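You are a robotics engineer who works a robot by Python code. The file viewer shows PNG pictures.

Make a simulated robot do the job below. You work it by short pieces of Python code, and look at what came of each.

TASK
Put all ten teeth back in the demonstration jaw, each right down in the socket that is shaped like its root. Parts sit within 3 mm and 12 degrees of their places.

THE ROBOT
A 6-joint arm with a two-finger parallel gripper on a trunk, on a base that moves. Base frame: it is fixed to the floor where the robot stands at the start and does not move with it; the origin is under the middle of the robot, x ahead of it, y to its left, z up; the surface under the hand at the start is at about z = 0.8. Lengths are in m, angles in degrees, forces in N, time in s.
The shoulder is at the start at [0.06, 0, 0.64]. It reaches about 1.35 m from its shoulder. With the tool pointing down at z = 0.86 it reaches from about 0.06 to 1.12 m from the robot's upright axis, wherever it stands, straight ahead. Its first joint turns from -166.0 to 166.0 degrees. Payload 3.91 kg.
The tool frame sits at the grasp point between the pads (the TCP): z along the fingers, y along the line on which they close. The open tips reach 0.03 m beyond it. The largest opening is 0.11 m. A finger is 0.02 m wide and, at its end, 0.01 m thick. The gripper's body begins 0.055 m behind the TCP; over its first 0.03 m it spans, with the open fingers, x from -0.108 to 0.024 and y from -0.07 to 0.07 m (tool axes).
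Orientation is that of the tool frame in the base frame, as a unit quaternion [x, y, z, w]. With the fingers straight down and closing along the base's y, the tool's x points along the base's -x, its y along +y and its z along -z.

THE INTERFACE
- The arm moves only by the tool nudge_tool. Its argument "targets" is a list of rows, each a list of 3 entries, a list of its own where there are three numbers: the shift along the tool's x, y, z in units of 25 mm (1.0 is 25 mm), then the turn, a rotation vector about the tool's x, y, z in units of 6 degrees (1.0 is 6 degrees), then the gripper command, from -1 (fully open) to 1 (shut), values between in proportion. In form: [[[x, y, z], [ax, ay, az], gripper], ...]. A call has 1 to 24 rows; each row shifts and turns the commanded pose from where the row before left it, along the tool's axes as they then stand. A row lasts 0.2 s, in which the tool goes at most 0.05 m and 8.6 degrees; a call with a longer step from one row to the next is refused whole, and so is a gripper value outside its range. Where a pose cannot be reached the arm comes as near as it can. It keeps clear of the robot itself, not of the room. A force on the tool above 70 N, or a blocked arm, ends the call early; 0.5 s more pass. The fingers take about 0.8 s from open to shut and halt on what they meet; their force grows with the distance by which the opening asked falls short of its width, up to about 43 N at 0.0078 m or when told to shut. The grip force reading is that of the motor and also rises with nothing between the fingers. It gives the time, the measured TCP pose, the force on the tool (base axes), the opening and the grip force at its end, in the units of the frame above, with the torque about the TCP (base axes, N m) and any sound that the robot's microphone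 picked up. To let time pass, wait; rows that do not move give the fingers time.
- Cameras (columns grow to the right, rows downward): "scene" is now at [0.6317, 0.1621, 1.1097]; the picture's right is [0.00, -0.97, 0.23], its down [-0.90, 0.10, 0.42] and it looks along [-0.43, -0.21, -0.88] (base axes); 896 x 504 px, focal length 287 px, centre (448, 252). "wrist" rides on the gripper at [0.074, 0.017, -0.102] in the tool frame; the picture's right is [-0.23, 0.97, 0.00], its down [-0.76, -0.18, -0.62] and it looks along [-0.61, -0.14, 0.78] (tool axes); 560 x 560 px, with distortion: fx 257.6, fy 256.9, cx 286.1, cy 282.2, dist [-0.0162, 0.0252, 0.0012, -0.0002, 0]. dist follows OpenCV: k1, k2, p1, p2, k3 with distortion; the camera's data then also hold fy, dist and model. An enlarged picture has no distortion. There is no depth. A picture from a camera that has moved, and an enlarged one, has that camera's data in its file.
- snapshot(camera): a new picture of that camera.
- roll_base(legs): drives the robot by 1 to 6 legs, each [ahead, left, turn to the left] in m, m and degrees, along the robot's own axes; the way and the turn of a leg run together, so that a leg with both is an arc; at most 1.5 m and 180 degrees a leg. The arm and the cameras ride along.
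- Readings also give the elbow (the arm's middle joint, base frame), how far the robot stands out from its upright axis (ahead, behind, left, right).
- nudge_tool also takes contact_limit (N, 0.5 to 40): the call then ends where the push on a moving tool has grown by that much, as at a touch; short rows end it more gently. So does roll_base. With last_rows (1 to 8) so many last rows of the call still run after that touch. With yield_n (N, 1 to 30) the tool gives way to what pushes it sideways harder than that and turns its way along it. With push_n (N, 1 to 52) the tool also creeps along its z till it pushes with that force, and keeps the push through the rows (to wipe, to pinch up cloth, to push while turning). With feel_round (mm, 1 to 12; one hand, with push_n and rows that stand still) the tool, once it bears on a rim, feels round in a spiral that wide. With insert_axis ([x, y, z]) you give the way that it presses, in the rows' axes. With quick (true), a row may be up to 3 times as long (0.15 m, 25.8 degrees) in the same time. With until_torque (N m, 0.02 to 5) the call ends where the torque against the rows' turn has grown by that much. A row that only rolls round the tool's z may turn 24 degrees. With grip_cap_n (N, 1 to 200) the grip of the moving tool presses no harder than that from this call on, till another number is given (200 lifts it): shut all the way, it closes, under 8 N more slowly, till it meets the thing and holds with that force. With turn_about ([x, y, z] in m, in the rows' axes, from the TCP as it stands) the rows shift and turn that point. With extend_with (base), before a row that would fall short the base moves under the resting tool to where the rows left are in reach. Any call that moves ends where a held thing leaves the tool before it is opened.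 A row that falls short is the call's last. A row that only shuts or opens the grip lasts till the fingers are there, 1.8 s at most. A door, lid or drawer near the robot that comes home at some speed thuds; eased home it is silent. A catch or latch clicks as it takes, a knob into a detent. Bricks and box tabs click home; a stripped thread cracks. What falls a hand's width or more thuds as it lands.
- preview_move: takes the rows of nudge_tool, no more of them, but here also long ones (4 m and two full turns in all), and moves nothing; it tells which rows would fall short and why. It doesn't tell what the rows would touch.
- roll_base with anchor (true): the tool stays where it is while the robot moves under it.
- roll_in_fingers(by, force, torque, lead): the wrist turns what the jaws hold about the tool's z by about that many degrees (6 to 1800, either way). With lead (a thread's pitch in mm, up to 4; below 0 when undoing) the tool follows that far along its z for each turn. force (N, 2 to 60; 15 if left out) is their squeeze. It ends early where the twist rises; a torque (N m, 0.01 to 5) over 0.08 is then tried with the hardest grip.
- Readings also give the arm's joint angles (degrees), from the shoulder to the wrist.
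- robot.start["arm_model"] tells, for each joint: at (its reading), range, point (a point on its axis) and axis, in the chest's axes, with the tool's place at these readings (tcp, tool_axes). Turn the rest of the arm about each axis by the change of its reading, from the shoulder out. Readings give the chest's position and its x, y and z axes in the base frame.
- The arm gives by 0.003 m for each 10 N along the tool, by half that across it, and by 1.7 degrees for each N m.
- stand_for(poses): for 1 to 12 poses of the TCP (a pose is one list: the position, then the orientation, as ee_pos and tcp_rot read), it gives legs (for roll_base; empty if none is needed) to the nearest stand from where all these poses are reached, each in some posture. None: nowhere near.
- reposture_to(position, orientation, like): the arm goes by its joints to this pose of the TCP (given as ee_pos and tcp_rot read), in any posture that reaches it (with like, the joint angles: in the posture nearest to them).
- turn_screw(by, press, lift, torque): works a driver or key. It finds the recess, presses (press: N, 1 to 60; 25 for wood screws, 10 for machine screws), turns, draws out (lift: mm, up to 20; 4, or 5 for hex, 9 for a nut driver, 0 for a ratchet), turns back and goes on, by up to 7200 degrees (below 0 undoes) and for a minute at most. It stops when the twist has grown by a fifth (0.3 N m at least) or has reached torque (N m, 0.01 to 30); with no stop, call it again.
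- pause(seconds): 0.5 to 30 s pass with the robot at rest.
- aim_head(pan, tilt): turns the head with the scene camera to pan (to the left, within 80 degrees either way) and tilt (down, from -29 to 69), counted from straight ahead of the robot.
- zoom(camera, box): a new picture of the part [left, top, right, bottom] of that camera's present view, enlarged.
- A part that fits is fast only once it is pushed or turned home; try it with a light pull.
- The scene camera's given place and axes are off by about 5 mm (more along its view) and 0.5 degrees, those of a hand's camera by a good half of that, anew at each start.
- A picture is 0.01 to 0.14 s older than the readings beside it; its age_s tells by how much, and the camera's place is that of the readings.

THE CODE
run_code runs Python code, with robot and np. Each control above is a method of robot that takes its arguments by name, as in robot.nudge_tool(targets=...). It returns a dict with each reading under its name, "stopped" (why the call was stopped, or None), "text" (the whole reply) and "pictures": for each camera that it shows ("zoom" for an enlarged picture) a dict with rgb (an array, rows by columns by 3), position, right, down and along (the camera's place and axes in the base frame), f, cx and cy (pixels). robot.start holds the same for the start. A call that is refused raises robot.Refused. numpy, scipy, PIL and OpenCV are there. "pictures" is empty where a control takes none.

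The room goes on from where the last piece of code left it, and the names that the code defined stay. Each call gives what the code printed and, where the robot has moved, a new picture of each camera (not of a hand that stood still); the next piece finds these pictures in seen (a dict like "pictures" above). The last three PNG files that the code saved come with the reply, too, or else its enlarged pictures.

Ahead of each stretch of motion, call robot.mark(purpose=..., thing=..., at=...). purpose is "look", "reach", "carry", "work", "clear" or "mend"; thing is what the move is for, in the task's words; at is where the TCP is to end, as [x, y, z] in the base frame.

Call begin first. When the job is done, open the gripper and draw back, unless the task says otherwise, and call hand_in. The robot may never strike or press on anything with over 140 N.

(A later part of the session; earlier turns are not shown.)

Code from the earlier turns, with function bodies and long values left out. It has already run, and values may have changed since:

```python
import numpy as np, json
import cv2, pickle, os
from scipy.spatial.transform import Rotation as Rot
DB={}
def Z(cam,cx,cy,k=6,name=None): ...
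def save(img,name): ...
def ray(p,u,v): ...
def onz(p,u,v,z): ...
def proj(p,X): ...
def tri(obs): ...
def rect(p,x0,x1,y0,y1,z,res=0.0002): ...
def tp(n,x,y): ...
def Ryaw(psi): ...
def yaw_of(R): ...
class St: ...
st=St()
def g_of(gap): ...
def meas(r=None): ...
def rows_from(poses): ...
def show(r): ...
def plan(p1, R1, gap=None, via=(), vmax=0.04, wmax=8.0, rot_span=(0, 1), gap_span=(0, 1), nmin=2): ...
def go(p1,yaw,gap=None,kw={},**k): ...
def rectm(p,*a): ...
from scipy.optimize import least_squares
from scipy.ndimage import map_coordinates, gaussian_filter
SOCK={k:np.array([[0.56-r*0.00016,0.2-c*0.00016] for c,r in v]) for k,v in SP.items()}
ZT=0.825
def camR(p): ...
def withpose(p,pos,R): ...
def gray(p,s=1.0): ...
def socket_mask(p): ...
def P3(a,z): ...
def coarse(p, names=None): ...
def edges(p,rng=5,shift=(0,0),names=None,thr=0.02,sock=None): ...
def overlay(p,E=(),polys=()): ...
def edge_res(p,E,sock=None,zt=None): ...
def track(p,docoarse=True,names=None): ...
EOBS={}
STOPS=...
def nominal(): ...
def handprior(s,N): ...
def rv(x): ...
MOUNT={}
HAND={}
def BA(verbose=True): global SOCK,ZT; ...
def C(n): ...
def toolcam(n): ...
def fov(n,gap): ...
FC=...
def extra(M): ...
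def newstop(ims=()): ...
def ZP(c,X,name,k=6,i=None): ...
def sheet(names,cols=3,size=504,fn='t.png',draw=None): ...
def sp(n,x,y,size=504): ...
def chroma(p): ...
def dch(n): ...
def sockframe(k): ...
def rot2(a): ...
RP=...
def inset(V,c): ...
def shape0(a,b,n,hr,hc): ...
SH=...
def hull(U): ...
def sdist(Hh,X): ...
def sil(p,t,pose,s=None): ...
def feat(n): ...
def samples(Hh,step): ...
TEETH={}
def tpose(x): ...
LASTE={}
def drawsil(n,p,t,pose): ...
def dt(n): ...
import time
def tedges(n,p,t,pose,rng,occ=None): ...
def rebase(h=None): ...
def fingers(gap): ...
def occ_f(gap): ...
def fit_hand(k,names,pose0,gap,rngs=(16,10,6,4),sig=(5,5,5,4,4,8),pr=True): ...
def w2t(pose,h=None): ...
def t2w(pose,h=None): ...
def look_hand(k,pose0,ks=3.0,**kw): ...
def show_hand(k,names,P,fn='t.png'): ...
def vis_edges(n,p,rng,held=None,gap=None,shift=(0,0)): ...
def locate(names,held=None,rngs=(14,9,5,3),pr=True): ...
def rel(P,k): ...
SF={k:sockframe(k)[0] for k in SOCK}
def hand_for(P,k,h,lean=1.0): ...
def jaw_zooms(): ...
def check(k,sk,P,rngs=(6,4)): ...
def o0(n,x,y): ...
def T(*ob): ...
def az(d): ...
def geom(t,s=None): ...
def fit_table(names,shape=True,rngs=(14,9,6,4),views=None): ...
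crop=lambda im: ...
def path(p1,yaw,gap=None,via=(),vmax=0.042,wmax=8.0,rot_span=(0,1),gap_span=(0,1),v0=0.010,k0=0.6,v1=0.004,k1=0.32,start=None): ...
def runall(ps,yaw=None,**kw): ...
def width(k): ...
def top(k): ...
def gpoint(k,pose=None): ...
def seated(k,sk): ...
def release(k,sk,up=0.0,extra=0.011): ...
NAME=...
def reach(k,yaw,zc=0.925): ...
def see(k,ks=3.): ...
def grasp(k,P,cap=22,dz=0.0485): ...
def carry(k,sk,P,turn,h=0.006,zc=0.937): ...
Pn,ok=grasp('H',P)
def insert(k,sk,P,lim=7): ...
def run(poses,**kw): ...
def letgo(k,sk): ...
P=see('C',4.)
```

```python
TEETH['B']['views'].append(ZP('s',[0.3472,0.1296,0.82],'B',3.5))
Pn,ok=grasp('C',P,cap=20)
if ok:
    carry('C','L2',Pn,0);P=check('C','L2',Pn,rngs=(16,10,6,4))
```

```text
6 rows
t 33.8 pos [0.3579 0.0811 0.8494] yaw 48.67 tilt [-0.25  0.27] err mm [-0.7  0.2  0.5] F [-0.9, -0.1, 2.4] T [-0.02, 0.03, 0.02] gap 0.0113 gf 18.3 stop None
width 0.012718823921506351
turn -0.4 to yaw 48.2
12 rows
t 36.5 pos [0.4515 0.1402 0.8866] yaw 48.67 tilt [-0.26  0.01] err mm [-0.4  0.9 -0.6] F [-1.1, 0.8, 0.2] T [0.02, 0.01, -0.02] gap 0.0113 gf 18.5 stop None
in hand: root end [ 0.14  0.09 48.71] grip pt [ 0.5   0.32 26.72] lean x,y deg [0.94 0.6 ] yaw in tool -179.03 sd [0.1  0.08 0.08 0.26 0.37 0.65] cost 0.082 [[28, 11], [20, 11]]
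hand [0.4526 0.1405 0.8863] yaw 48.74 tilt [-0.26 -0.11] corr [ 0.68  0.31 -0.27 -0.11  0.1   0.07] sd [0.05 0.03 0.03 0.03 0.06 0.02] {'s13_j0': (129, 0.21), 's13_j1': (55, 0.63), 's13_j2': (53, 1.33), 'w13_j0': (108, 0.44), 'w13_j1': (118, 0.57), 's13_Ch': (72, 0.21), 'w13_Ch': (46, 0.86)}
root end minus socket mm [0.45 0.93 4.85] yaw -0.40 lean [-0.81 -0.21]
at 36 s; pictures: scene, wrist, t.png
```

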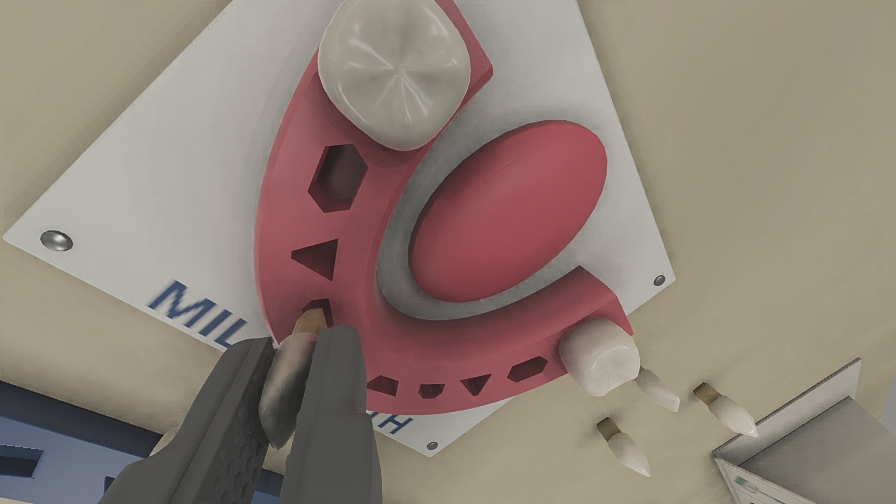

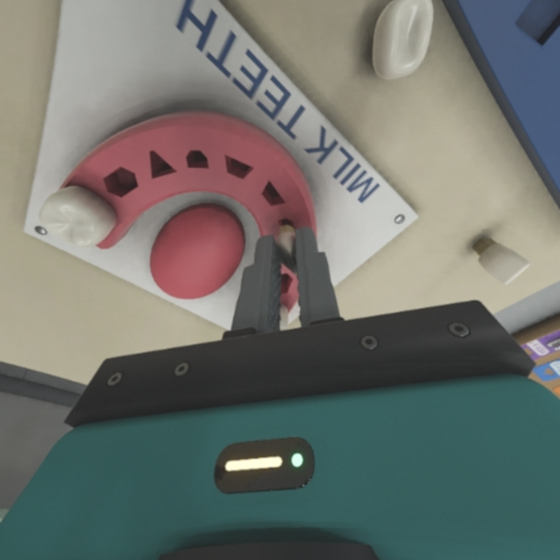

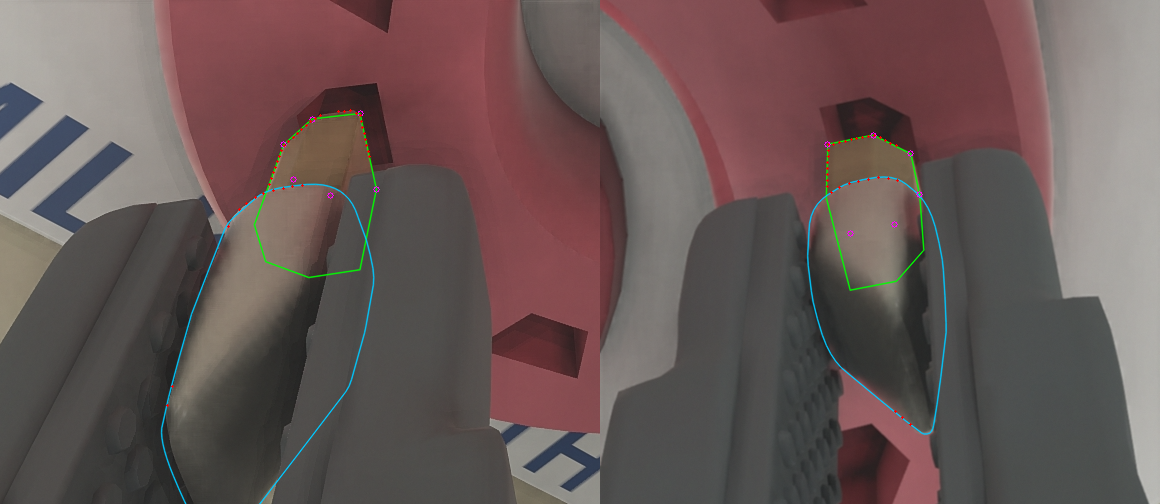

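```python
t0=time.time();BA();print(time.time()-t0)
SF={k:sockframe(k)[0] for k in SOCK};print({k:v.round(4).tolist() for k,v in SF.items()})
c=t2w(P)[0]+[0,0,.006];names=[ZP('s',c,'Cr',6),ZP('w',c,'Cr',6)]
P=fit_hand('C',names+['s13_Ch'],P,st.r['finger_gap'],rngs=(10,6,4),sig=(2,1,2,1,3,1.5))
locate(STOPS[13]['ims'],('C',P),rngs=(4,3));rel(P,'L2')
def big(n,k,P):
    p=C(n);im=drawsil(n,toolcam(n),TEETH[k]['t'],P);return np.clip(im*1.4,0,255).astype(np.uint8)
save(np.hstack([big(names[0],'C',P)[:,148:748],big(names[1],'C',P)[28:532]]),'t.png')
```

```text
mount [ 3.24 -5.07 -1.5   0.04  0.08  0.1   3.79  0.75 -1.14 -0.11 -0.27  0.08] ZT 0.8326286425443128
0 [-0.14 -0.16  0.06  0.    0.   -0.01] vs ee [-1.14 -0.14  0.14]
1 [-0.22  0.03 -0.22 -0.01  0.02 -0.06] vs ee [-0.15 -0.12 -0.22]
2 [0. 0. 0. 0. 0. 0.] vs ee [0.48 0.66 0.07]
3 [0. 0. 0. 0. 0. 0.] vs ee [ 0.68 -0.28 -0.16]
4 [-0.05 -0.17 -0.05 -0.   -0.07 -0.02] vs ee [ 0.2  -1.    0.36]
5 [ 0.24 -0.22 -0.44 -0.05 -0.06  0.01] vs ee [ 0.24 -0.61 -0.03]
6 [-0.02  0.18  0.13  0.02 -0.01 -0.02] vs ee [ 0.16  0.31 -0.5 ]
7 [-0.08  0.12  0.15  0.01 -0.02 -0.02] vs ee [ 0.13  0.26 -0.44]
8 [ 0.32 -0.17  0.09 -0.   -0.01  0.03] vs ee [-0.04 -0.78  0.77]
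9 [0. 0. 0. 0. 0. 0.] vs ee [-0.2   0.33  0.24]
10 [-0.26 -0.28  0.76  0.04  0.03  0.02] vs ee [-0.83 -0.29  0.88]
11 [-0.28  0.47 -0.19  0.01 -0.02  0.04] vs ee [-0.32  0.72  0.02]
12 [0. 0. 0. 0. 0. 0.] vs ee [-0.33  0.14 -0.79]
13 [ 0.49  0.2  -0.29 -0.09  0.02  0.01] vs ee [ 0.88  0.2  -0.34]
{'s0_L': 0.1, 's0_R': 0.13, 'w0_jaw': 0.3, 's1_R': 0.18, 's1_L': 0.15, 'w1_jaw': 0.37, 'w4_a': 0.26, 'w4_b': 0.13, 's4_a': 0.19, 's4_Gh': 0.37, 'w4_Gh': 0.13, 's5_j0': 0.24, 's5_j1': 0.23, 's5_j2': 0.12, 'w5_j0': 0.17, 'w5_j1': 0.19, 'w5_j2': 0.13, 'w5_j3': 0.14, 's5_Gh': 0.12, 'w5_Gh': 0.24, 's6_j0': 0.43, 'w6_j0': 0.14, 'w6_j1': 0.13, 'w6_Gh': 0.15, 's7_j0': 0.43, 'w7_j0': 0.15, 'w7_j1': 0.11, 's8_j0': 0.52, 'w8_j0': 0.11, 'w8_j1': 0.12, 's10_j0': 0.25, 's10_j1': 0.23, 's10_j2': 0.19, 'w10_j0': 0.22, 'w10_j1': 0.4, 'w10_j2': 0.29, 'w10_j3': 0.19, 's10_Hh': 0.19, 'w10_Hh': 0.54, 's11_j0': 0.17, 's11_j1': 0.16, 'w11_j0': 0.17, 'w11_j1': 0.12, 'w11_j2': 0.13, 's13_j0': 0.25, 's13_j1': 0.41, 's13_j2': 0.53, 'w13_j0': 0.32, 'w13_j1': 0.43, 's13_Ch': 0.22, 'w13_Ch': 0.37}
sd [0.38 0.34 0.67 0.04 0.04 0.12 0.32 0.29 0.7  0.04 0.04 0.12]
30.16427254676819
{'L5': [0.5261, 0.1722, 6.4341], 'L4': [0.4939, 0.1652, 18.7602], 'L3': [0.4687, 0.1541, 32.3302], 'L2': [0.4517, 0.1394, 47.9315], 'L1': [0.4401, 0.1196, 70.8379], 'R1': [0.4383, 0.0945, 101.201], 'R2': [0.4471, 0.0734, 124.0022], 'R3': [0.4619, 0.0563, 139.6146], 'R4': [0.4853, 0.0419, 153.264], 'R5': [0.5162, 0.0304, 165.6867]}
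in hand: root end [ 0.14  0.04 48.73] grip pt [ 0.4   0.21 26.73] lean x,y deg [0.67 0.42] yaw in tool -179.67 sd [0.08 0.07 0.06 0.21 0.29 0.43] cost 0.094 [[55, 14], [19, 9], [29, 13]]
hand [0.4524 0.1404 0.8863] yaw 48.68 tilt [-0.19 -0.09] corr [ 0.49  0.21 -0.29 -0.09  0.03  0.01] sd [0.05 0.02 0.03 0.02 0.05 0.01] {'s13_j0': (129, 0.16), 's13_j1': (55, 0.22), 's13_j2': (55, 0.4), 'w13_j0': (108, 0.26), 'w13_j1': (117, 0.37), 's13_Ch': (72, 0.11), 'w13_Ch': (46, 0.25)}
root end minus socket mm [0.37 0.9  4.9 ] yaw 0.42 lean [-0.57 -0.13]
at 36 s; pictures: t.png
```

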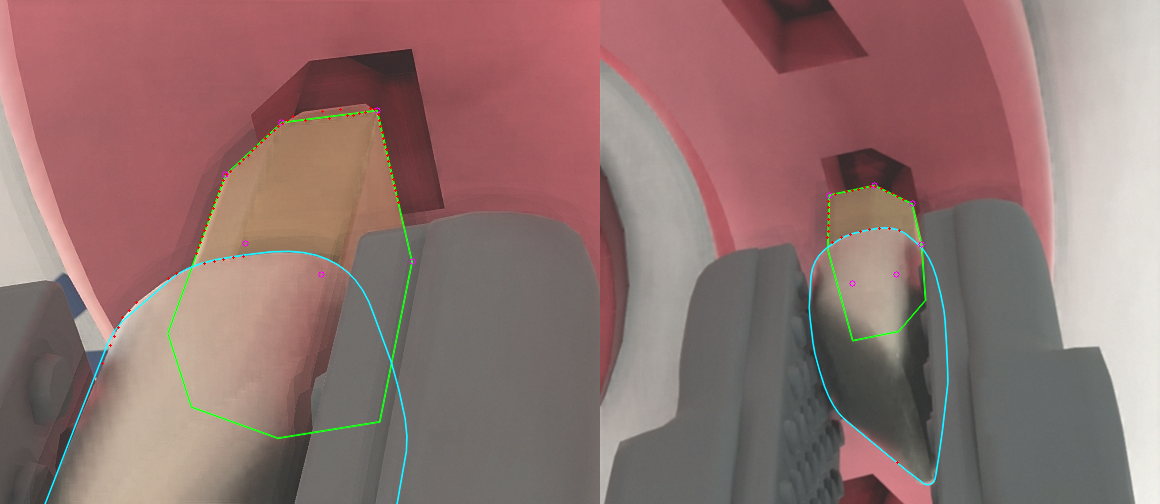

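```python
d=insert('C','L2',P,lim=6)
```

```text
t 39.0 pos [0.4516 0.141  0.8683] yaw 48.16 tilt [-0.22 -0.35] err mm [-0.9  1.4  4.9] F [1.9, -0.8, 0.5] T [-0.03, -0.15, -0.01] gap 0.0113 gf 18.4 stop stopped in row 10: the force on the tool changed by as much as was asked; the commanded pose now lies on the row's line, as far along as the tool got
hand [0.4516 0.1399 0.8669] yaw 48.20 tilt [-0.44 -0.52] corr [-0.18 -0.64 -1.11 -0.16  0.13  0.03] sd [0.03 0.02 0.03 0.03 0.05 0.02] {'s14_j0': (104, 0.19), 's14_j1': (48, 0.45), 's14_j2': (42, 0.3), 's14_j3': (48, 0.16), 'w14_j0': (91, 0.28), 'w14_j1': (113, 0.36)}
root end minus socket mm [ -0.59   0.03 -14.45] yaw -0.06 lean [-0.32  0.3 ]
at 39 s; pictures: scene, wrist, t.png
```

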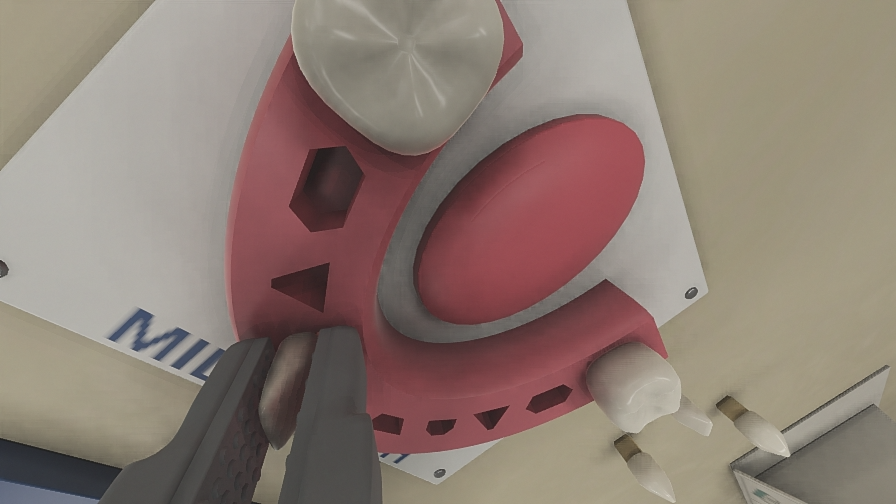

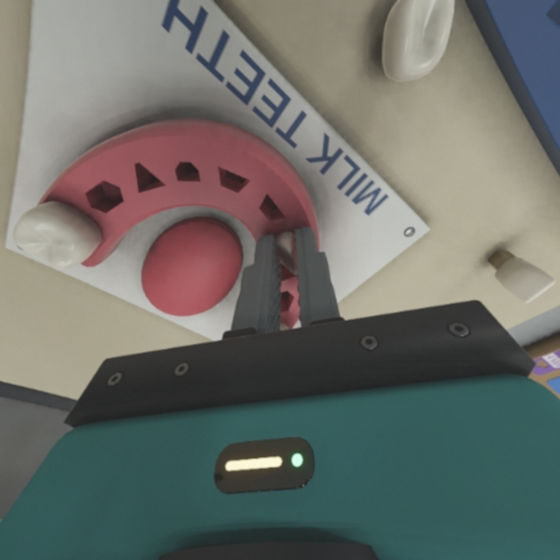

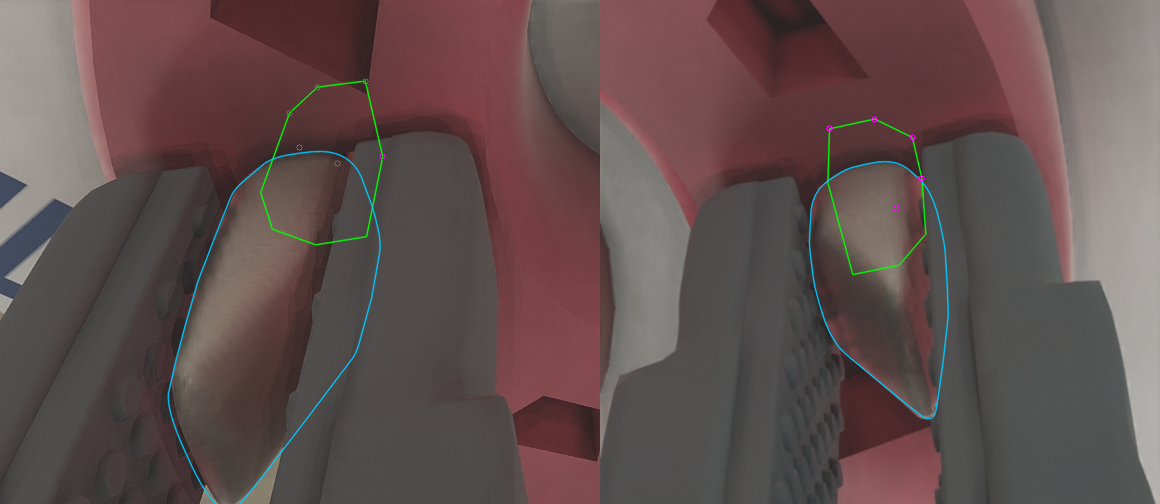

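```python
TEETH['A']['views'].append(ZP('w',[0.383,0.291,0.82],'A',5));TEETH['B']['views'].append(ZP('w',[0.347,0.13,0.82],'B',4.5))
letgo('C','L2')
reach('D',63.4);P=see('D',4.)
```

```text
t 39.7 pos [0.4511 0.1409 0.8682] yaw 48.15 tilt [-0.83 -0.12] err mm [-0.5  1.   1.3] F [0.0, 0.4, -0.3] T [-0.02, 0.02, 0.0] gap 0.0234 gf 0.1 stop None
12 rows
t 42.6 pos [ 0.5278 -0.0688  0.8748] yaw 62.93 tilt [-0.2   0.55] err mm [-1.7 -0.2  0.3] F [0.2, 0.6, 0.4] T [0.0, 0.02, -0.01] gap 0.0272 gf 0.1 stop None
in hand: root end [ 0.01 -1.4  73.59] grip pt [-0.1  -1.19 51.59] lean x,y deg [-0.28  0.55] yaw in tool -0.58 sd [0.06 0.03 0.08 0.12 0.2  0.45] cost 0.062 [[35, 69], [18, 44]]
world [ 0.5287 -0.0687  0.8008] yaw -116.46 map [   0.5297   -0.0687 -116.579     0.8   ]
at 43 s; pictures: scene, wrist, t.png
```

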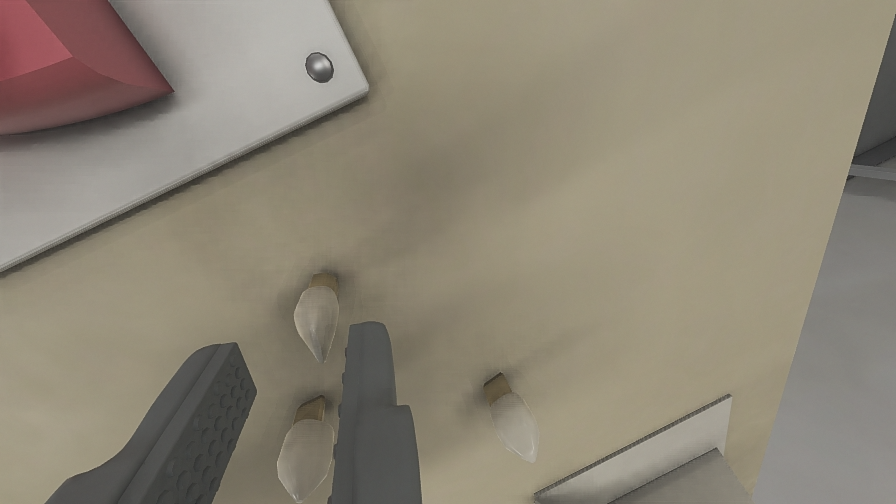

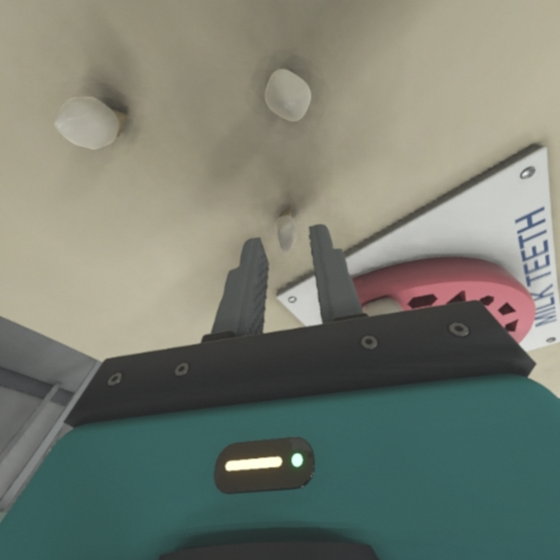

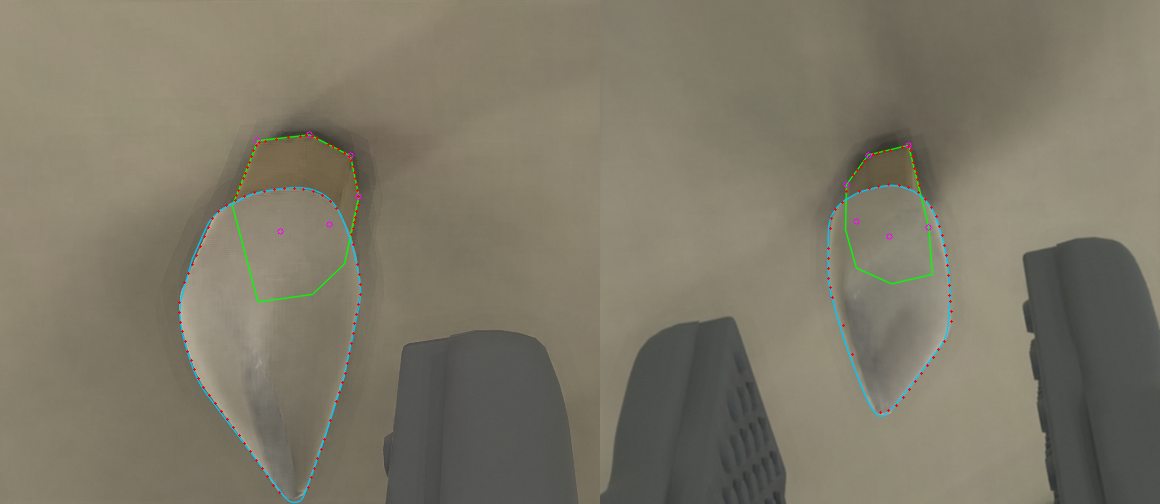

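```python
for k,X in (('E',[0.483,-0.1234,0.82]),('F',[0.5655,-0.1794,0.82])):
    TEETH[k]['views']+=[ZP('s',X,k,4),ZP('w',X,k,6)]
def carry(k,sk,P,turn,h=0.006,zc=0.937):
    o,R=t2w(P,(st.p,st.R));s=SF[sk];sym={5:90,4:180}.get(int(sk[1]),360)
    d=s[2]-az(R[:,0]);d+=sym*np.round((turn-d)/sym);y=st.yaw+d;q=np.array([s[0],s[1],ZT+h])-Ryaw(y)@P[0]
    print('turn %.1f to yaw %.1f'%(d,y));robot.mark(purpose='carry',thing=NAME[TEETH[k]['t']],at=[q[0],q[1],q[2]-h-0.0147])
    return runall(path(q,float(y),via=[[st.p[0],st.p[1],zc],[q[0],q[1],zc]],rot_span=(.015,.025),v0=0.007,k0=.5,wmax=8.4),y)
def check(k,sk,P,rngs=(14,9,6,4),sig=(2,1,2,1,3,1.5)):
    newstop();X=t2w(P)[0];names=[ZP('s',X+[0,0,.016],k+'h',3),ZP('w',X+[0,0,.016],k+'h',6)]
    if TEETH[k]['t']<4: names.append(ZP('s',X+[0,0,.006],k+'r',5))
    P=fit_hand(k,names,P,st.r['finger_gap'],rngs=rngs,sig=sig);locate(jaw_zooms()+names,(k,P));rel(P,sk)
    save(np.hstack([big(names[-1] if len(names)>2 else names[0],k,P)[:,148:748],big(names[1],k,P)[28:532]]),'t.png');return P
Pn,ok=grasp('D',P,cap=20)
if ok:
    carry('D','R2',Pn,-119);P=check('D','R2',Pn)
```

```text
6 rows
t 45.0 pos [ 0.5302 -0.0697  0.8483] yaw 64.01 tilt [-0.07 -0.32] err mm [ 1.7 -1.1 -1. ] F [0.6, 1.3, 0.7] T [0.0, 0.01, -0.02] gap 0.0113 gf 18.4 stop None
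width 0.012718823921506351
turn -119.5 to yaw -56.0
20 rows
t 49.4 pos [0.4483 0.0737 0.8869] yaw -55.54 tilt [-0.31 -0.1 ] err mm [ 1.   0.2 -0.2] F [0.8, 0.0, -0.3] T [-0.02, 0.0, 0.01] gap 0.0113 gf 18.7 stop None
in hand: root end [-1.35  0.13 49.3 ] grip pt [-1.27 -0.21 27.31] lean x,y deg [ 0.21 -0.88] yaw in tool 0.83 sd [0.18 0.13 0.08 0.42 0.62 0.63] cost 0.107 [[28, 2], [8, 11], [47, 5]]
hand [0.4481 0.0727 0.8858] yaw -55.69 tilt [-0.41 -0.01] corr [-0.02 -0.21 -0.23  0.08  0.17 -0.13] sd [0.07 0.03 0.03 0.03 0.07 0.02] {'s16_j0': (25, 0.72), 's16_j1': (46, 0.39), 's16_j2': (56, 0.25), 'w16_j0': (70, 0.8), 'w16_j1': (65, 0.54), 'w16_j2': (30, 1.1), 's16_Dh': (27, 0.41), 'w16_Dh': (17, 1.18), 's16_Dr': (24, 0.89)}
root end minus socket mm [ 1.52 -1.72  3.9 ] yaw -0.51 lean [-0.43 -0.3 ]
at 49 s; pictures: scene, wrist, t.png
```

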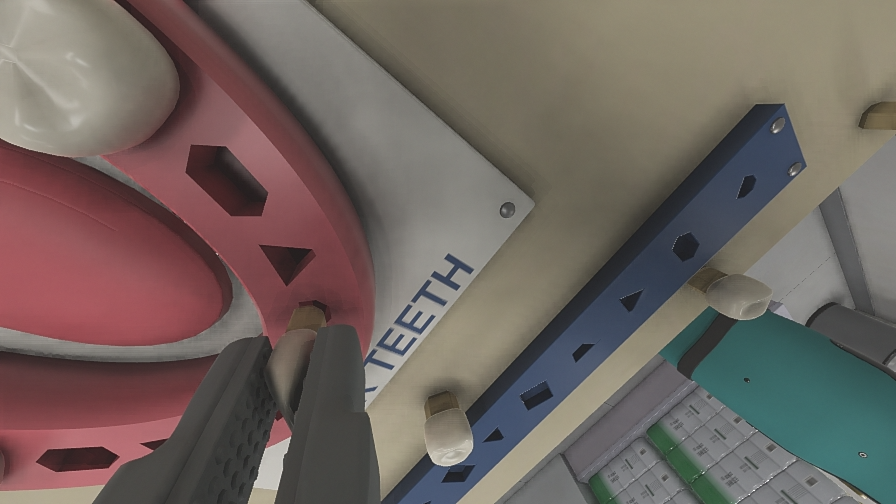

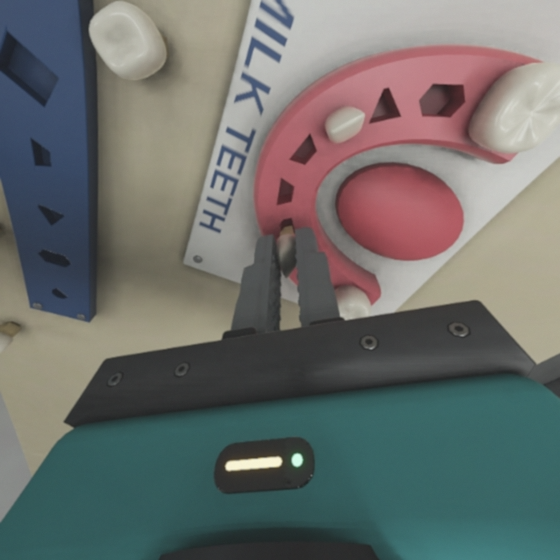

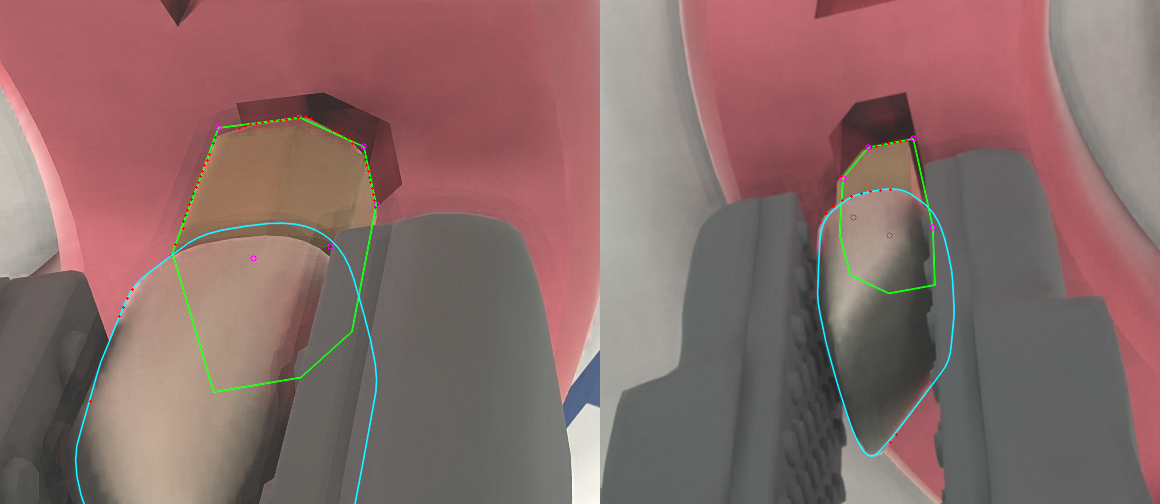

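```python
c=t2w(P)[0]+[0,0,.008];a=ZP('s',c,'Dq',6);b=ZP('w',c,'Dq',6)
br=lambda im:np.clip(im*1.6,0,255).astype(np.uint8)
save(np.hstack([cv2.resize(br(DB[a]['rgb'])[30:380,273:623],None,fx=2,fy=2,interpolation=cv2.INTER_CUBIC),cv2.resize(br(DB[b]['rgb'])[170:345,195:370],None,fx=4,fy=4,interpolation=cv2.INTER_CUBIC)]),'t.png')
root,cr=geom(2)
for n in (a,b): print(n,proj(toolcam(n),root[6:12]@P[1].T+P[0]).round(0).tolist())
```

```text
s16_Dq [[367.0, 107.0], [409.0, 263.0], [502.0, 249.0], [557.0, 199.0], [542.0, 129.0], [465.0, 94.0]]
w16_Dq [[327.0, 288.0], [307.0, 200.0], [262.0, 208.0], [237.0, 239.0], [247.0, 278.0], [283.0, 296.0]]
at 49 s; pictures: t.png
```

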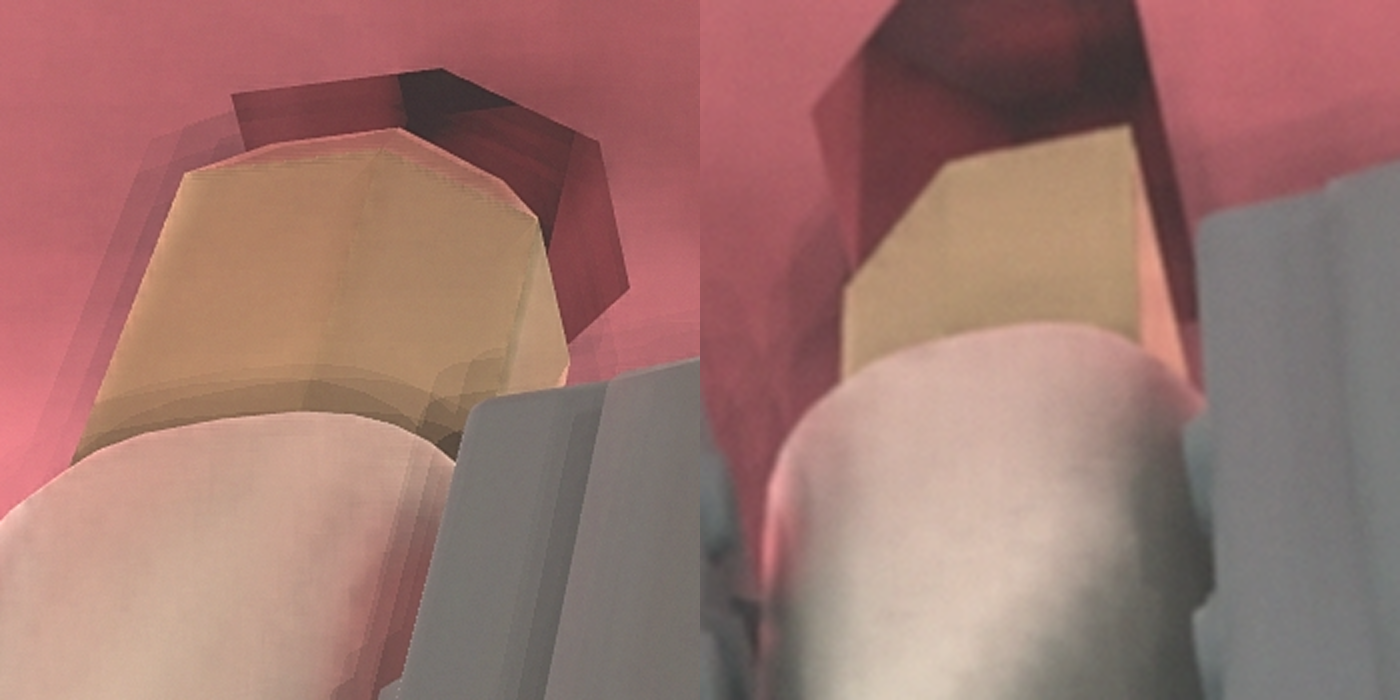

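```python
def fit_pts(k,obs,pose0,sig=(3,1,3,1,3,1.5)):
    t=TEETH[k]['t'];m=len(RP[t]);V=P3(inset(RP[t],SH[t][0]),SH[t][1])*1e-3;piv=np.array([0,0,.022]);c0=pose0[0]+pose0[1]@piv
    def Pf(x):R=rv(x[3:])@pose0[1];return c0+x[:3]*1e-3-R@piv,R
    def f(x):o,R=Pf(x);return np.r_[np.concatenate([proj(toolcam(n),R@V[i]+o)[0]-[u,v] for n,i,u,v in obs])/1.5,x/sig]
    s=least_squares(f,np.zeros(6));o,R=Pf(s.x);print('pts',(o*1e3).round(2),np.degrees(R[:2,2]).round(2),az(R[:,0]),(s.fun[:-6]*1.5).round(1));return o,R
P1=fit_pts('D',[(a,0,365.5,117),(a,5,465.5,105),(a,4,541.5,138.5),(a,3,557,212.5),(b,1,302.5,201.5),(b,2,256.8,210.8),(b,3,231.3,242)],Pn)
for ins in (0.6,0.9,1.2):print(ins,proj(toolcam(a),P3(inset(RP[2],0.5+ins),0)*1e-3@P1[1].T+P1[0]).round(0)[[0,5,4]].tolist())
def geomh(t):
    root,cr=geom(t);m=len(RP[t]);V=inset(RP[t],SH[t][0]);root=root.copy();root[:m]=P3(inset(RP[t],SH[t][0]+CHI) if t!=3 else inset(RP[t],SH[t][0]+CHI),0)*1e-3;return root,cr
CHI=0.9
def silh(p,t,pose):
    root,crown=geomh(t);o,R=pose;return hull(proj(p,root@R.T+o)),hull(proj(p,crown@R.T+o))
F3={}
def hedges(n,p,t,pose,rng,occ):
    if n not in F3:F3[n]=np.log(gaussian_filter(DB[n]['rgb'].astype(np.float32),(1,1,0))+12)
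    L=F3[n];H,W=L.shape[:2];Hr,Hc=silh(p,t,pose);out=[]
    for kind,Hh in (('r',Hr),('c',Hc)):
        X,N=samples(Hh,5 if kind=='r' else 7);ok=(X[:,0]>rng+7)&(X[:,0]<W-rng-7)&(X[:,1]>rng+7)&(X[:,1]<H-rng-7)
        if kind=='r': ok&=sdist(Hc,X)[0]>5
        for O in occ(p,kind): ok&=sdist(O,X)[0]>3
        pts=[];s=np.arange(-rng-5,rng+5.01,.5)
        for x,m in zip(X[ok],N[ok]):
            pr=np.array([np.mean([map_coordinates(L[...,c],[x[1]+s*m[1]+e*m[0]-.5,x[0]+s*m[0]-e*m[1]-.5],order=1) for e in(-2,0,2)],0) for c in range(3)])
            g=np.gradient(pr,.5,axis=1);d=np.sqrt(g.mean(0)**2+(2*(g[1]-g[2]))**2+(1.5*(g[0]-g[1]))**2)
            if kind=='r': d=np.where(g[1]<0,d,0.3*d)
            w=d*np.exp(-.5*(s/(rng*1.2))**2);j=10+w[10:-10].argmax()
            if d[j]<0.02 or d[j]<d[j-1] or d[j]<d[j+1]:continue
            ins=pr[:,j-7]
            if kind=='r' and ins[1]<np.log(65):continue
            if kind=='c' and (ins[1]<np.log(85) or ins[1]-ins[2]>0.19 or ins[0]-ins[1]>0.36):continue
            pts.append(x+m*(s[j]+.25*(d[j-1]-d[j+1])/(d[j-1]-2*d[j]+d[j+1]-1e-12)))
        out.append(np.array(pts).reshape(-1,2))
    return out
def fit_held(k,names,pose0,gap,rngs=(20,14,9,6,4),sig=(2,1,2,1,3,1.5),x0=None):
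    t=TEETH[k]['t'];cams={n:toolcam(n) for n in names};piv=np.array([0,0,0.022]);c0=pose0[0]+pose0[1]@piv;x=np.zeros(6)
    def Pf(x):R=rv(x[3:])@pose0[1];return c0+x[:3]*1e-3-R@piv,R
    for rng in rngs:
        E={n:hedges(n,cams[n],t,Pf(x),rng,occ_f(gap)) for n in names}
        def f(x):
            r=[]
            for n in names:
                mm=np.linalg.norm(c0-cams[n]['position'])/cams[n]['f']*1e3
                for Hh,X,w in zip(silh(cams[n],t,Pf(x)),E[n],(1,.7)):
                    if len(X): r.append(sdist(Hh,X)[0]*mm/(0.08+mm+max(rng-6,0)*0.06)*w)
            r=np.concatenate(r);return np.r_[np.sign(r)*np.sqrt(np.log1p(r*r)),x/sig]
        s=least_squares(f,x,max_nfev=30);x=s.x
    LASTE.update(E);o,R=Pf(x)
    print('held: root end',(o*1e3).round(2),'grip pt',((o+R@piv)*1e3).round(2),'lean',np.degrees(R[:2,2]).round(2),'yaw %.2f'%az(R[:,0]),'cost %.3f'%(s.cost/len(s.fun)),[[len(a) for a in E[n]] for n in names]);return o,R
def big(n,k,P):
    im=np.clip(DB[n]['rgb']*1.4,0,255).astype(np.uint8);p=toolcam(n)
    for Hh,c in zip(silh(p,TEETH[k]['t'],P),((0,255,0),(0,200,255))):cv2.polylines(im,[((Hh-.5)*16).astype(np.int32)],True,c,1,cv2.LINE_AA,4)
    for X in LASTE.get(n,()):
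        for u in X:cv2.circle(im,(int(u[0]),int(u[1])),1,(255,0,0),-1)
    return im
P=fit_held('D',[a,b,'s16_Dh'],Pn,st.r['finger_gap']);rel(P,'R2');rel(P1,'R2')
save(np.hstack([big(a,'D',P)[:,148:748],big(b,'D',P)[28:532]]),'t.png')
```

```text
pts [-0.99 -0.07 48.5 ] [-2.54  0.14] -0.8811792906859397 [ 1.6  1.1 -1.2 -0.8  0.5  1.1  2.2 -0.8  1.3 -0.5  1.9  0.7  3.1  0.6]
0.6 [[388.0, 110.0], [468.0, 99.0], [536.0, 130.0]]
0.9 [[396.0, 114.0], [467.0, 104.0], [531.0, 133.0]]
1.2 [[403.0, 118.0], [466.0, 109.0], [526.0, 136.0]]
held: root end [-1.46 -0.01 49.05] grip pt [-0.66  0.35 27.06] lean [2.08 0.93] yaw 0.95 cost 0.104 [[69, 28], [11, 20], [37, 18]]
root end minus socket mm [ 1.47 -1.88  4.16] yaw -0.62 lean [0.01 2.26]
root end minus socket mm [ 1.16 -1.53  4.71] yaw 1.18 lean [ 1.96 -2.  ]
at 49 s; pictures: t.png
```

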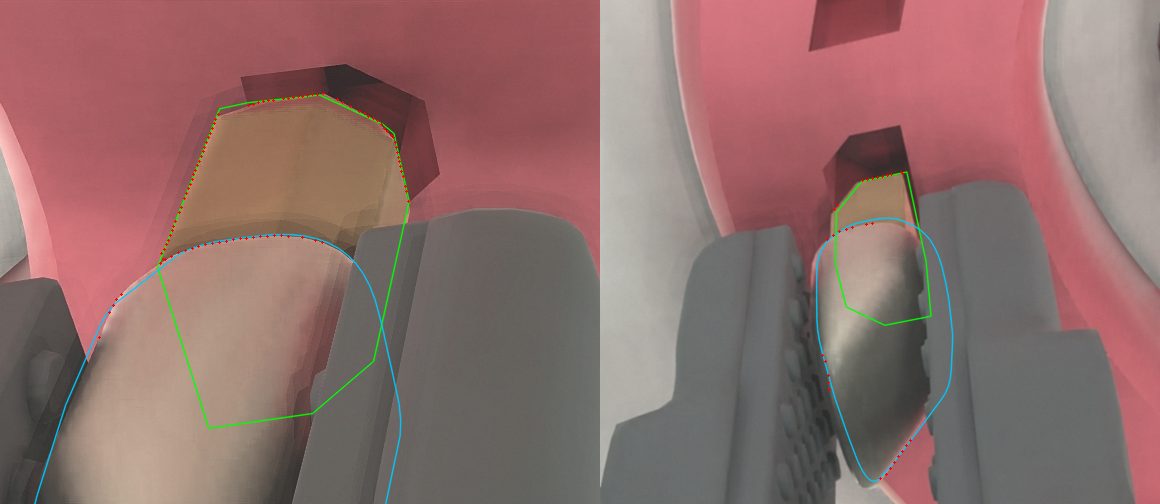

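```python
INTR={'s':np.zeros(4),'w':np.zeros(4)}
F0={'s':287.4,'w':257.6}
def wi(p,c,I=None):
    I=(I or INTR)[c];q=dict(p);k=p['f']/F0[c]
    q['fy']=p.get('fy',p['f'])*(1+(I[0]+I[1])*1e-3);q['f']=p['f']*(1+I[0]*1e-3);q['cx']=p['cx']+k*I[2];q['cy']=p['cy']+k*I[3];return q
def C(n):
    h=HAND[int(n[1:].split('_')[0])];m=MOUNT[n[0]];return withpose(wi(DB[n],n[0]),h[0]+h[1]@m[0],h[1]@m[1])
def toolcam(n):
    m=MOUNT[n[0]];return withpose(wi(DB[n],n[0]),m[0],m[1])
def BA2():
    global ZT,SOCK,SF
    N=nominal();ids=[i for i in STOPS if STOPS[i]['ims']];HP={i:handprior(STOPS[i],N) for i in ids}
    names=list(SOCK);v0=np.concatenate([SOCK[k].ravel() for k in names]);z0=ZT;off=np.cumsum([0]+[len(SOCK[k]) for k in names]);ix=dict(zip(names,off))
    OB={n:(i,np.array([ix[k]+j for k,j,_,_ in EOBS[n]]),np.array([ix[k]+(j+1)%len(SOCK[k]) for k,j,_,_ in EOBS[n]]),np.array([e[2:] for e in EOBS[n]])) for i in ids for n in STOPS[i]['ims'] if len(EOBS[n])}
    def un(x):
        M={c:(N[c][0]+x[6*j:6*j+3]*1e-3,rv(x[6*j+3:6*j+6])@N[c][1]) for j,c in enumerate('sw')};I={'s':x[12:16],'w':x[16:20]};o=20;H={}
        for i in ids:H[i]=(HP[i][0]+x[o:o+3]*1e-3,rv(x[o+3:o+6])@HP[i][1]);o+=6
        return M,I,H,z0+x[o]*1e-3,(v0+x[o+1:]*1e-3).reshape(-1,2)
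    def f(x,parts=False):
        M,I,H,zt,V=un(x);V3=P3(V,zt);r={}
        for n,(i,a,b,X) in OB.items():
            m=M[n[0]];h=H[i];p=withpose(wi(DB[n],n[0],I),h[0]+h[1]@m[0],h[1]@m[1]);U=proj(p,V3);A=U[a];d=U[b]-A
            r[n]=(d[:,0]*(X[:,1]-A[:,1])-d[:,1]*(X[:,0]-A[:,0]))/np.linalg.norm(d,axis=1)
        if parts:return r
        r=np.concatenate(list(r.values()))/.5;r=np.sign(r)*np.sqrt(np.log1p(r*r))
        X=np.mean([tri([(withpose(wi(DB[n],n[0],I),*M[n[0]]),u,v) for n,u,v in ob])[0] for ob in FC],0)
        hp=x[20:20+6*len(ids)].reshape(-1,6)/[.5,.5,.5,.1,.1,.1]
        return np.r_[r,x[0:3]/4,x[3:6]/.5,x[6:9]/2.5,x[9:12]/.3,x[12:20]/[3,2,1,1,3,2,1,1],hp.ravel(),x[20+6*len(ids):]/30,(X-[0,0,.03])*1e3/[.4,.3,.7]]
    x=np.zeros(21+6*len(ids)+len(v0))
    for j,c in enumerate('sw'):x[6*j:6*j+3]=(MOUNT[c][0]-N[c][0])*1e3;x[6*j+3:6*j+6]=Rot.from_matrix(MOUNT[c][1]@N[c][1].T).as_rotvec(degrees=True);x[12+4*j:16+4*j]=INTR[c]
    for j,i in enumerate(ids):x[20+6*j:23+6*j]=(HAND[i][0]-HP[i][0])*1e3;x[23+6*j:26+6*j]=Rot.from_matrix(HAND[i][1]@HP[i][1].T).as_rotvec(degrees=True)
    s=least_squares(f,x,max_nfev=25);M,I,H,ZT,V=un(s.x);MOUNT.update(M);INTR.update(I);HAND.update(H);SOCK={k:V[ix[k]:ix[k]+len(SOCK[k])] for k in names};SF={k:sockframe(k)[0] for k in SOCK}
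    print('mount',s.x[:12].round(2),'intr',s.x[12:20].round(2),'ZT',ZT);print({k:round(float(np.median(np.abs(v))),2) for k,v in f(s.x,True).items()})
BA2()
def locate(names,held=None,rngs=(14,9,5,3),pr=True):
    i=st.i;h0=handprior(STOPS[i],nominal());x=np.zeros(6)
    def H(x):return h0[0]+x[:3]*1e-3,rv(x[3:])@h0[1]
    def cam(n,x):h=H(x);m=MOUNT[n[0]];return withpose(wi(DB[n],n[0]),h[0]+h[1]@m[0],h[1]@m[1])
    for n in names:gray(DB[n])
    for rng in rngs:
        E={n:vis_edges(n,cam(n,x),rng,held) for n in names}
        def f(x):
            r=np.concatenate([edge_res(cam(n,x),E[n]) for n in names])/(0.6+rng/6);return np.r_[np.sign(r)*np.sqrt(np.log1p(r*r)),x[:3]/1.,x[3:]/.25]
        s=least_squares(f,x);x=s.x
    HAND[i]=H(x);EOBS.update(E);STOPS[i]['ims']=[n for n in names if E[n]]
    if pr:print('hand',HAND[i][0],'yaw %.2f'%yaw_of(HAND[i][1]),'corr',x.round(2),{n:(len(E[n]),round(float(np.median(np.abs(edge_res(cam(n,x),E[n])))),2)) for n in names if E[n]})
def geomh(t):
    root,cr=geom(t);m=len(RP[t]);root=root.copy();root[:m]=P3(inset(RP[t],SH[t][0]+CHI),-1.0)*1e-3;return root,cr
P=fit_held('D',[a,b,'s16_Dh'],Pn,st.r['finger_gap']);rel(P,'R2')
P1=fit_pts('D',[(a,0,365.5,117),(a,5,465.5,105),(a,4,541.5,138.5),(a,3,557,212.5),(b,1,302.5,201.5),(b,2,256.8,210.8),(b,3,231.3,242)],Pn)
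save(np.hstack([big(a,'D',P)[:,148:748],big(b,'D',P)[28:532]]),'t.png')
```

```text
mount [ 3.53 -5.01 -1.69  0.16  0.07  0.12  3.92  0.91 -1.49 -0.08 -0.44  0.14] intr [ 1.82 -2.29  1.02  0.08  1.42 -2.51  0.18  1.05] ZT 0.832782834327796
{'s0_L': 0.06, 's0_R': 0.07, 'w0_jaw': 0.27, 's1_R': 0.09, 's1_L': 0.08, 'w1_jaw': 0.33, 'w4_a': 0.13, 'w4_b': 0.11, 's4_a': 0.15, 's4_Gh': 0.08, 'w4_Gh': 0.14, 's5_j0': 0.11, 's5_j1': 0.09, 's5_j2': 0.05, 'w5_j0': 0.08, 'w5_j1': 0.1, 'w5_j2': 0.13, 'w5_j3': 0.17, 's5_Gh': 0.07, 'w5_Gh': 0.1, 's6_j0': 0.11, 'w6_j0': 0.05, 'w6_j1': 0.06, 'w6_Gh': 0.09, 's7_j0': 0.11, 'w7_j0': 0.06, 'w7_j1': 0.06, 's8_j0': 0.12, 'w8_j0': 0.06, 'w8_j1': 0.08, 's10_j0': 0.11, 's10_j1': 0.11, 's10_j2': 0.15, 'w10_j0': 0.13, 'w10_j1': 0.27, 'w10_j2': 0.12, 'w10_j3': 0.15, 's10_Hh': 0.1, 'w10_Hh': 0.5, 's11_j0': 0.07, 's11_j1': 0.08, 'w11_j0': 0.1, 'w11_j1': 0.08, 'w11_j2': 0.07, 's13_j0': 0.23, 's13_j1': 0.16, 's13_j2': 0.11, 'w13_j0': 0.12, 'w13_j1': 0.16, 's13_Ch': 0.14, 'w13_Ch': 0.17, 's14_j0': 0.25, 's14_j1': 0.13, 's14_j2': 0.17, 's14_j3': 0.17, 'w14_j0': 0.1, 'w14_j1': 0.16, 's16_j0': 0.24, 's16_j1': 0.24, 's16_j2': 0.34, 'w16_j0': 0.78, 'w16_j1': 0.22, 'w16_j2': 1.14, 's16_Dh': 0.18, 'w16_Dh': 0.49, 's16_Dr': 0.5}
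held: root end [-0.84 -0.02 48.69] grip pt [-0.78 -0.06 26.69] lean [ 0.15 -0.1 ] yaw -1.64 cost 0.110 [[71, 24], [12, 13], [36, 16]]
root end minus socket mm [ 1.22 -1.61  4.65] yaw 2.09 lean [0.11 0.16]
pts [-0.79 -0.09 48.53] [-2.52  0.14] -0.7139146805907145 [ 1.2  0.9 -1.2 -0.9  0.7  1.2  2.3 -0.7  1.3 -0.5  1.8  0.6  2.9  0.5]
at 49 s; pictures: t.png
```

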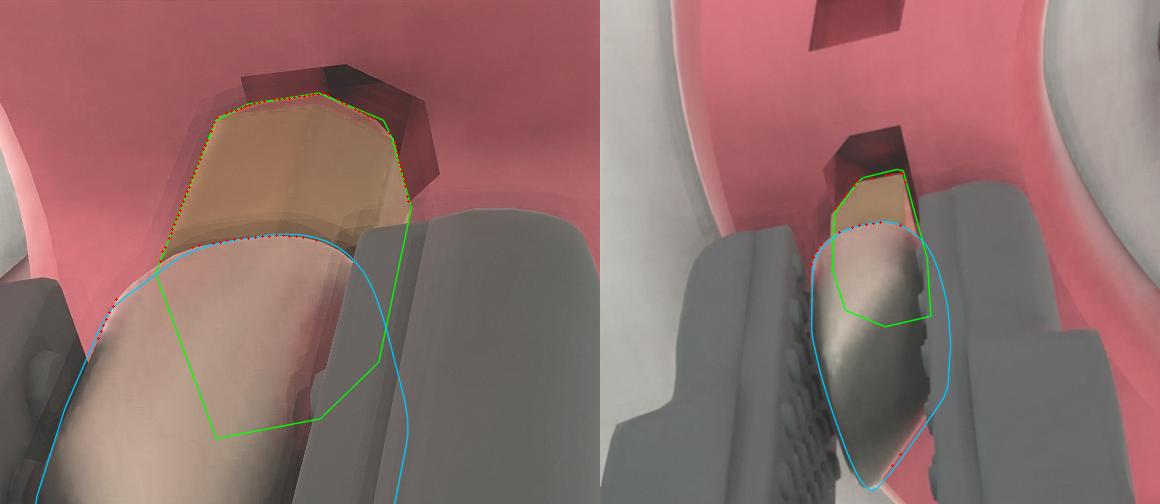

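```python
def tame(P,Pn,fy=0.5,fl=1.0):
    d=Rot.from_matrix(P[1]@Pn[1].T).as_rotvec();d[2]*=fy;d[:2]*=fl;return P[0],Rot.from_rotvec(d).as_matrix()@Pn[1]
P=tame(P,Pn,0.45);rel(P,'R2')
def insert(k,sk,P,lim=6):
    rebase();h0=t2w(P)[0][2]-ZT;q,Q=hand_for(P,sk,0.);up=np.array([0,0,1.])
    hs=[max(h0-0.002,0.004),0.0028,0.001,-0.001,-0.0035,-0.0065,-0.0095,-0.012,-0.014,-0.016,-0.018]
    r=run([(q+up*h,Q,st.gap) for h in hs],contact_limit=lim)
    newstop();locate(jaw_zooms(),(k,P));rel(P,sk);d=ZT-t2w(P)[0][2]
    c=t2w(P)[0]+[0,0,.02];a,b=ZP('s',c,k+'h',3),ZP('w',c,k+'h',6);save(np.hstack([big(a,k,P)[:,148:748],big(b,k,P)[28:532]]),'t.png');return d
TEETH['J']['views'].append(ZP('s',[0.234,-0.028,0.82],'J',5));TEETH['B']['views']+=[ZP('s',[0.347,0.13,0.82],'B',5),ZP('w',[0.347,0.13,0.82],'B',5)]
d=insert('D','R2',P)
```

```text
root end minus socket mm [ 1.22 -1.61  4.65] yaw 1.19 lean [0.11 0.16]
t 52.3 pos [0.4467 0.0737 0.8654] yaw -57.23 tilt [0.21 0.15] err mm [-0.1 -0.6  1.9] F [-0.4, 1.3, 0.3] T [0.02, 0.0, 0.01] gap 0.0113 gf 18.6 stop stopped in row 11: the force on the tool changed by as much as was asked; the commanded pose now lies on the row's line, as far along as the tool got
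hand [0.4465 0.0741 0.8672] yaw -57.36 corr [-0.45  0.67  0.35 -0.06  0.13 -0.18] {'s17_j0': (2, 1.08), 's17_j1': (42, 0.12), 's17_j2': (54, 0.24), 'w17_j0': (56, 0.49), 'w17_j1': (66, 0.24), 'w17_j2': (17, 0.83)}
root end minus socket mm [ -0.07  -0.24 -14.28] yaw -0.49 lean [-0.24  0.04]
at 52 s; pictures: scene, wrist, t.png
```

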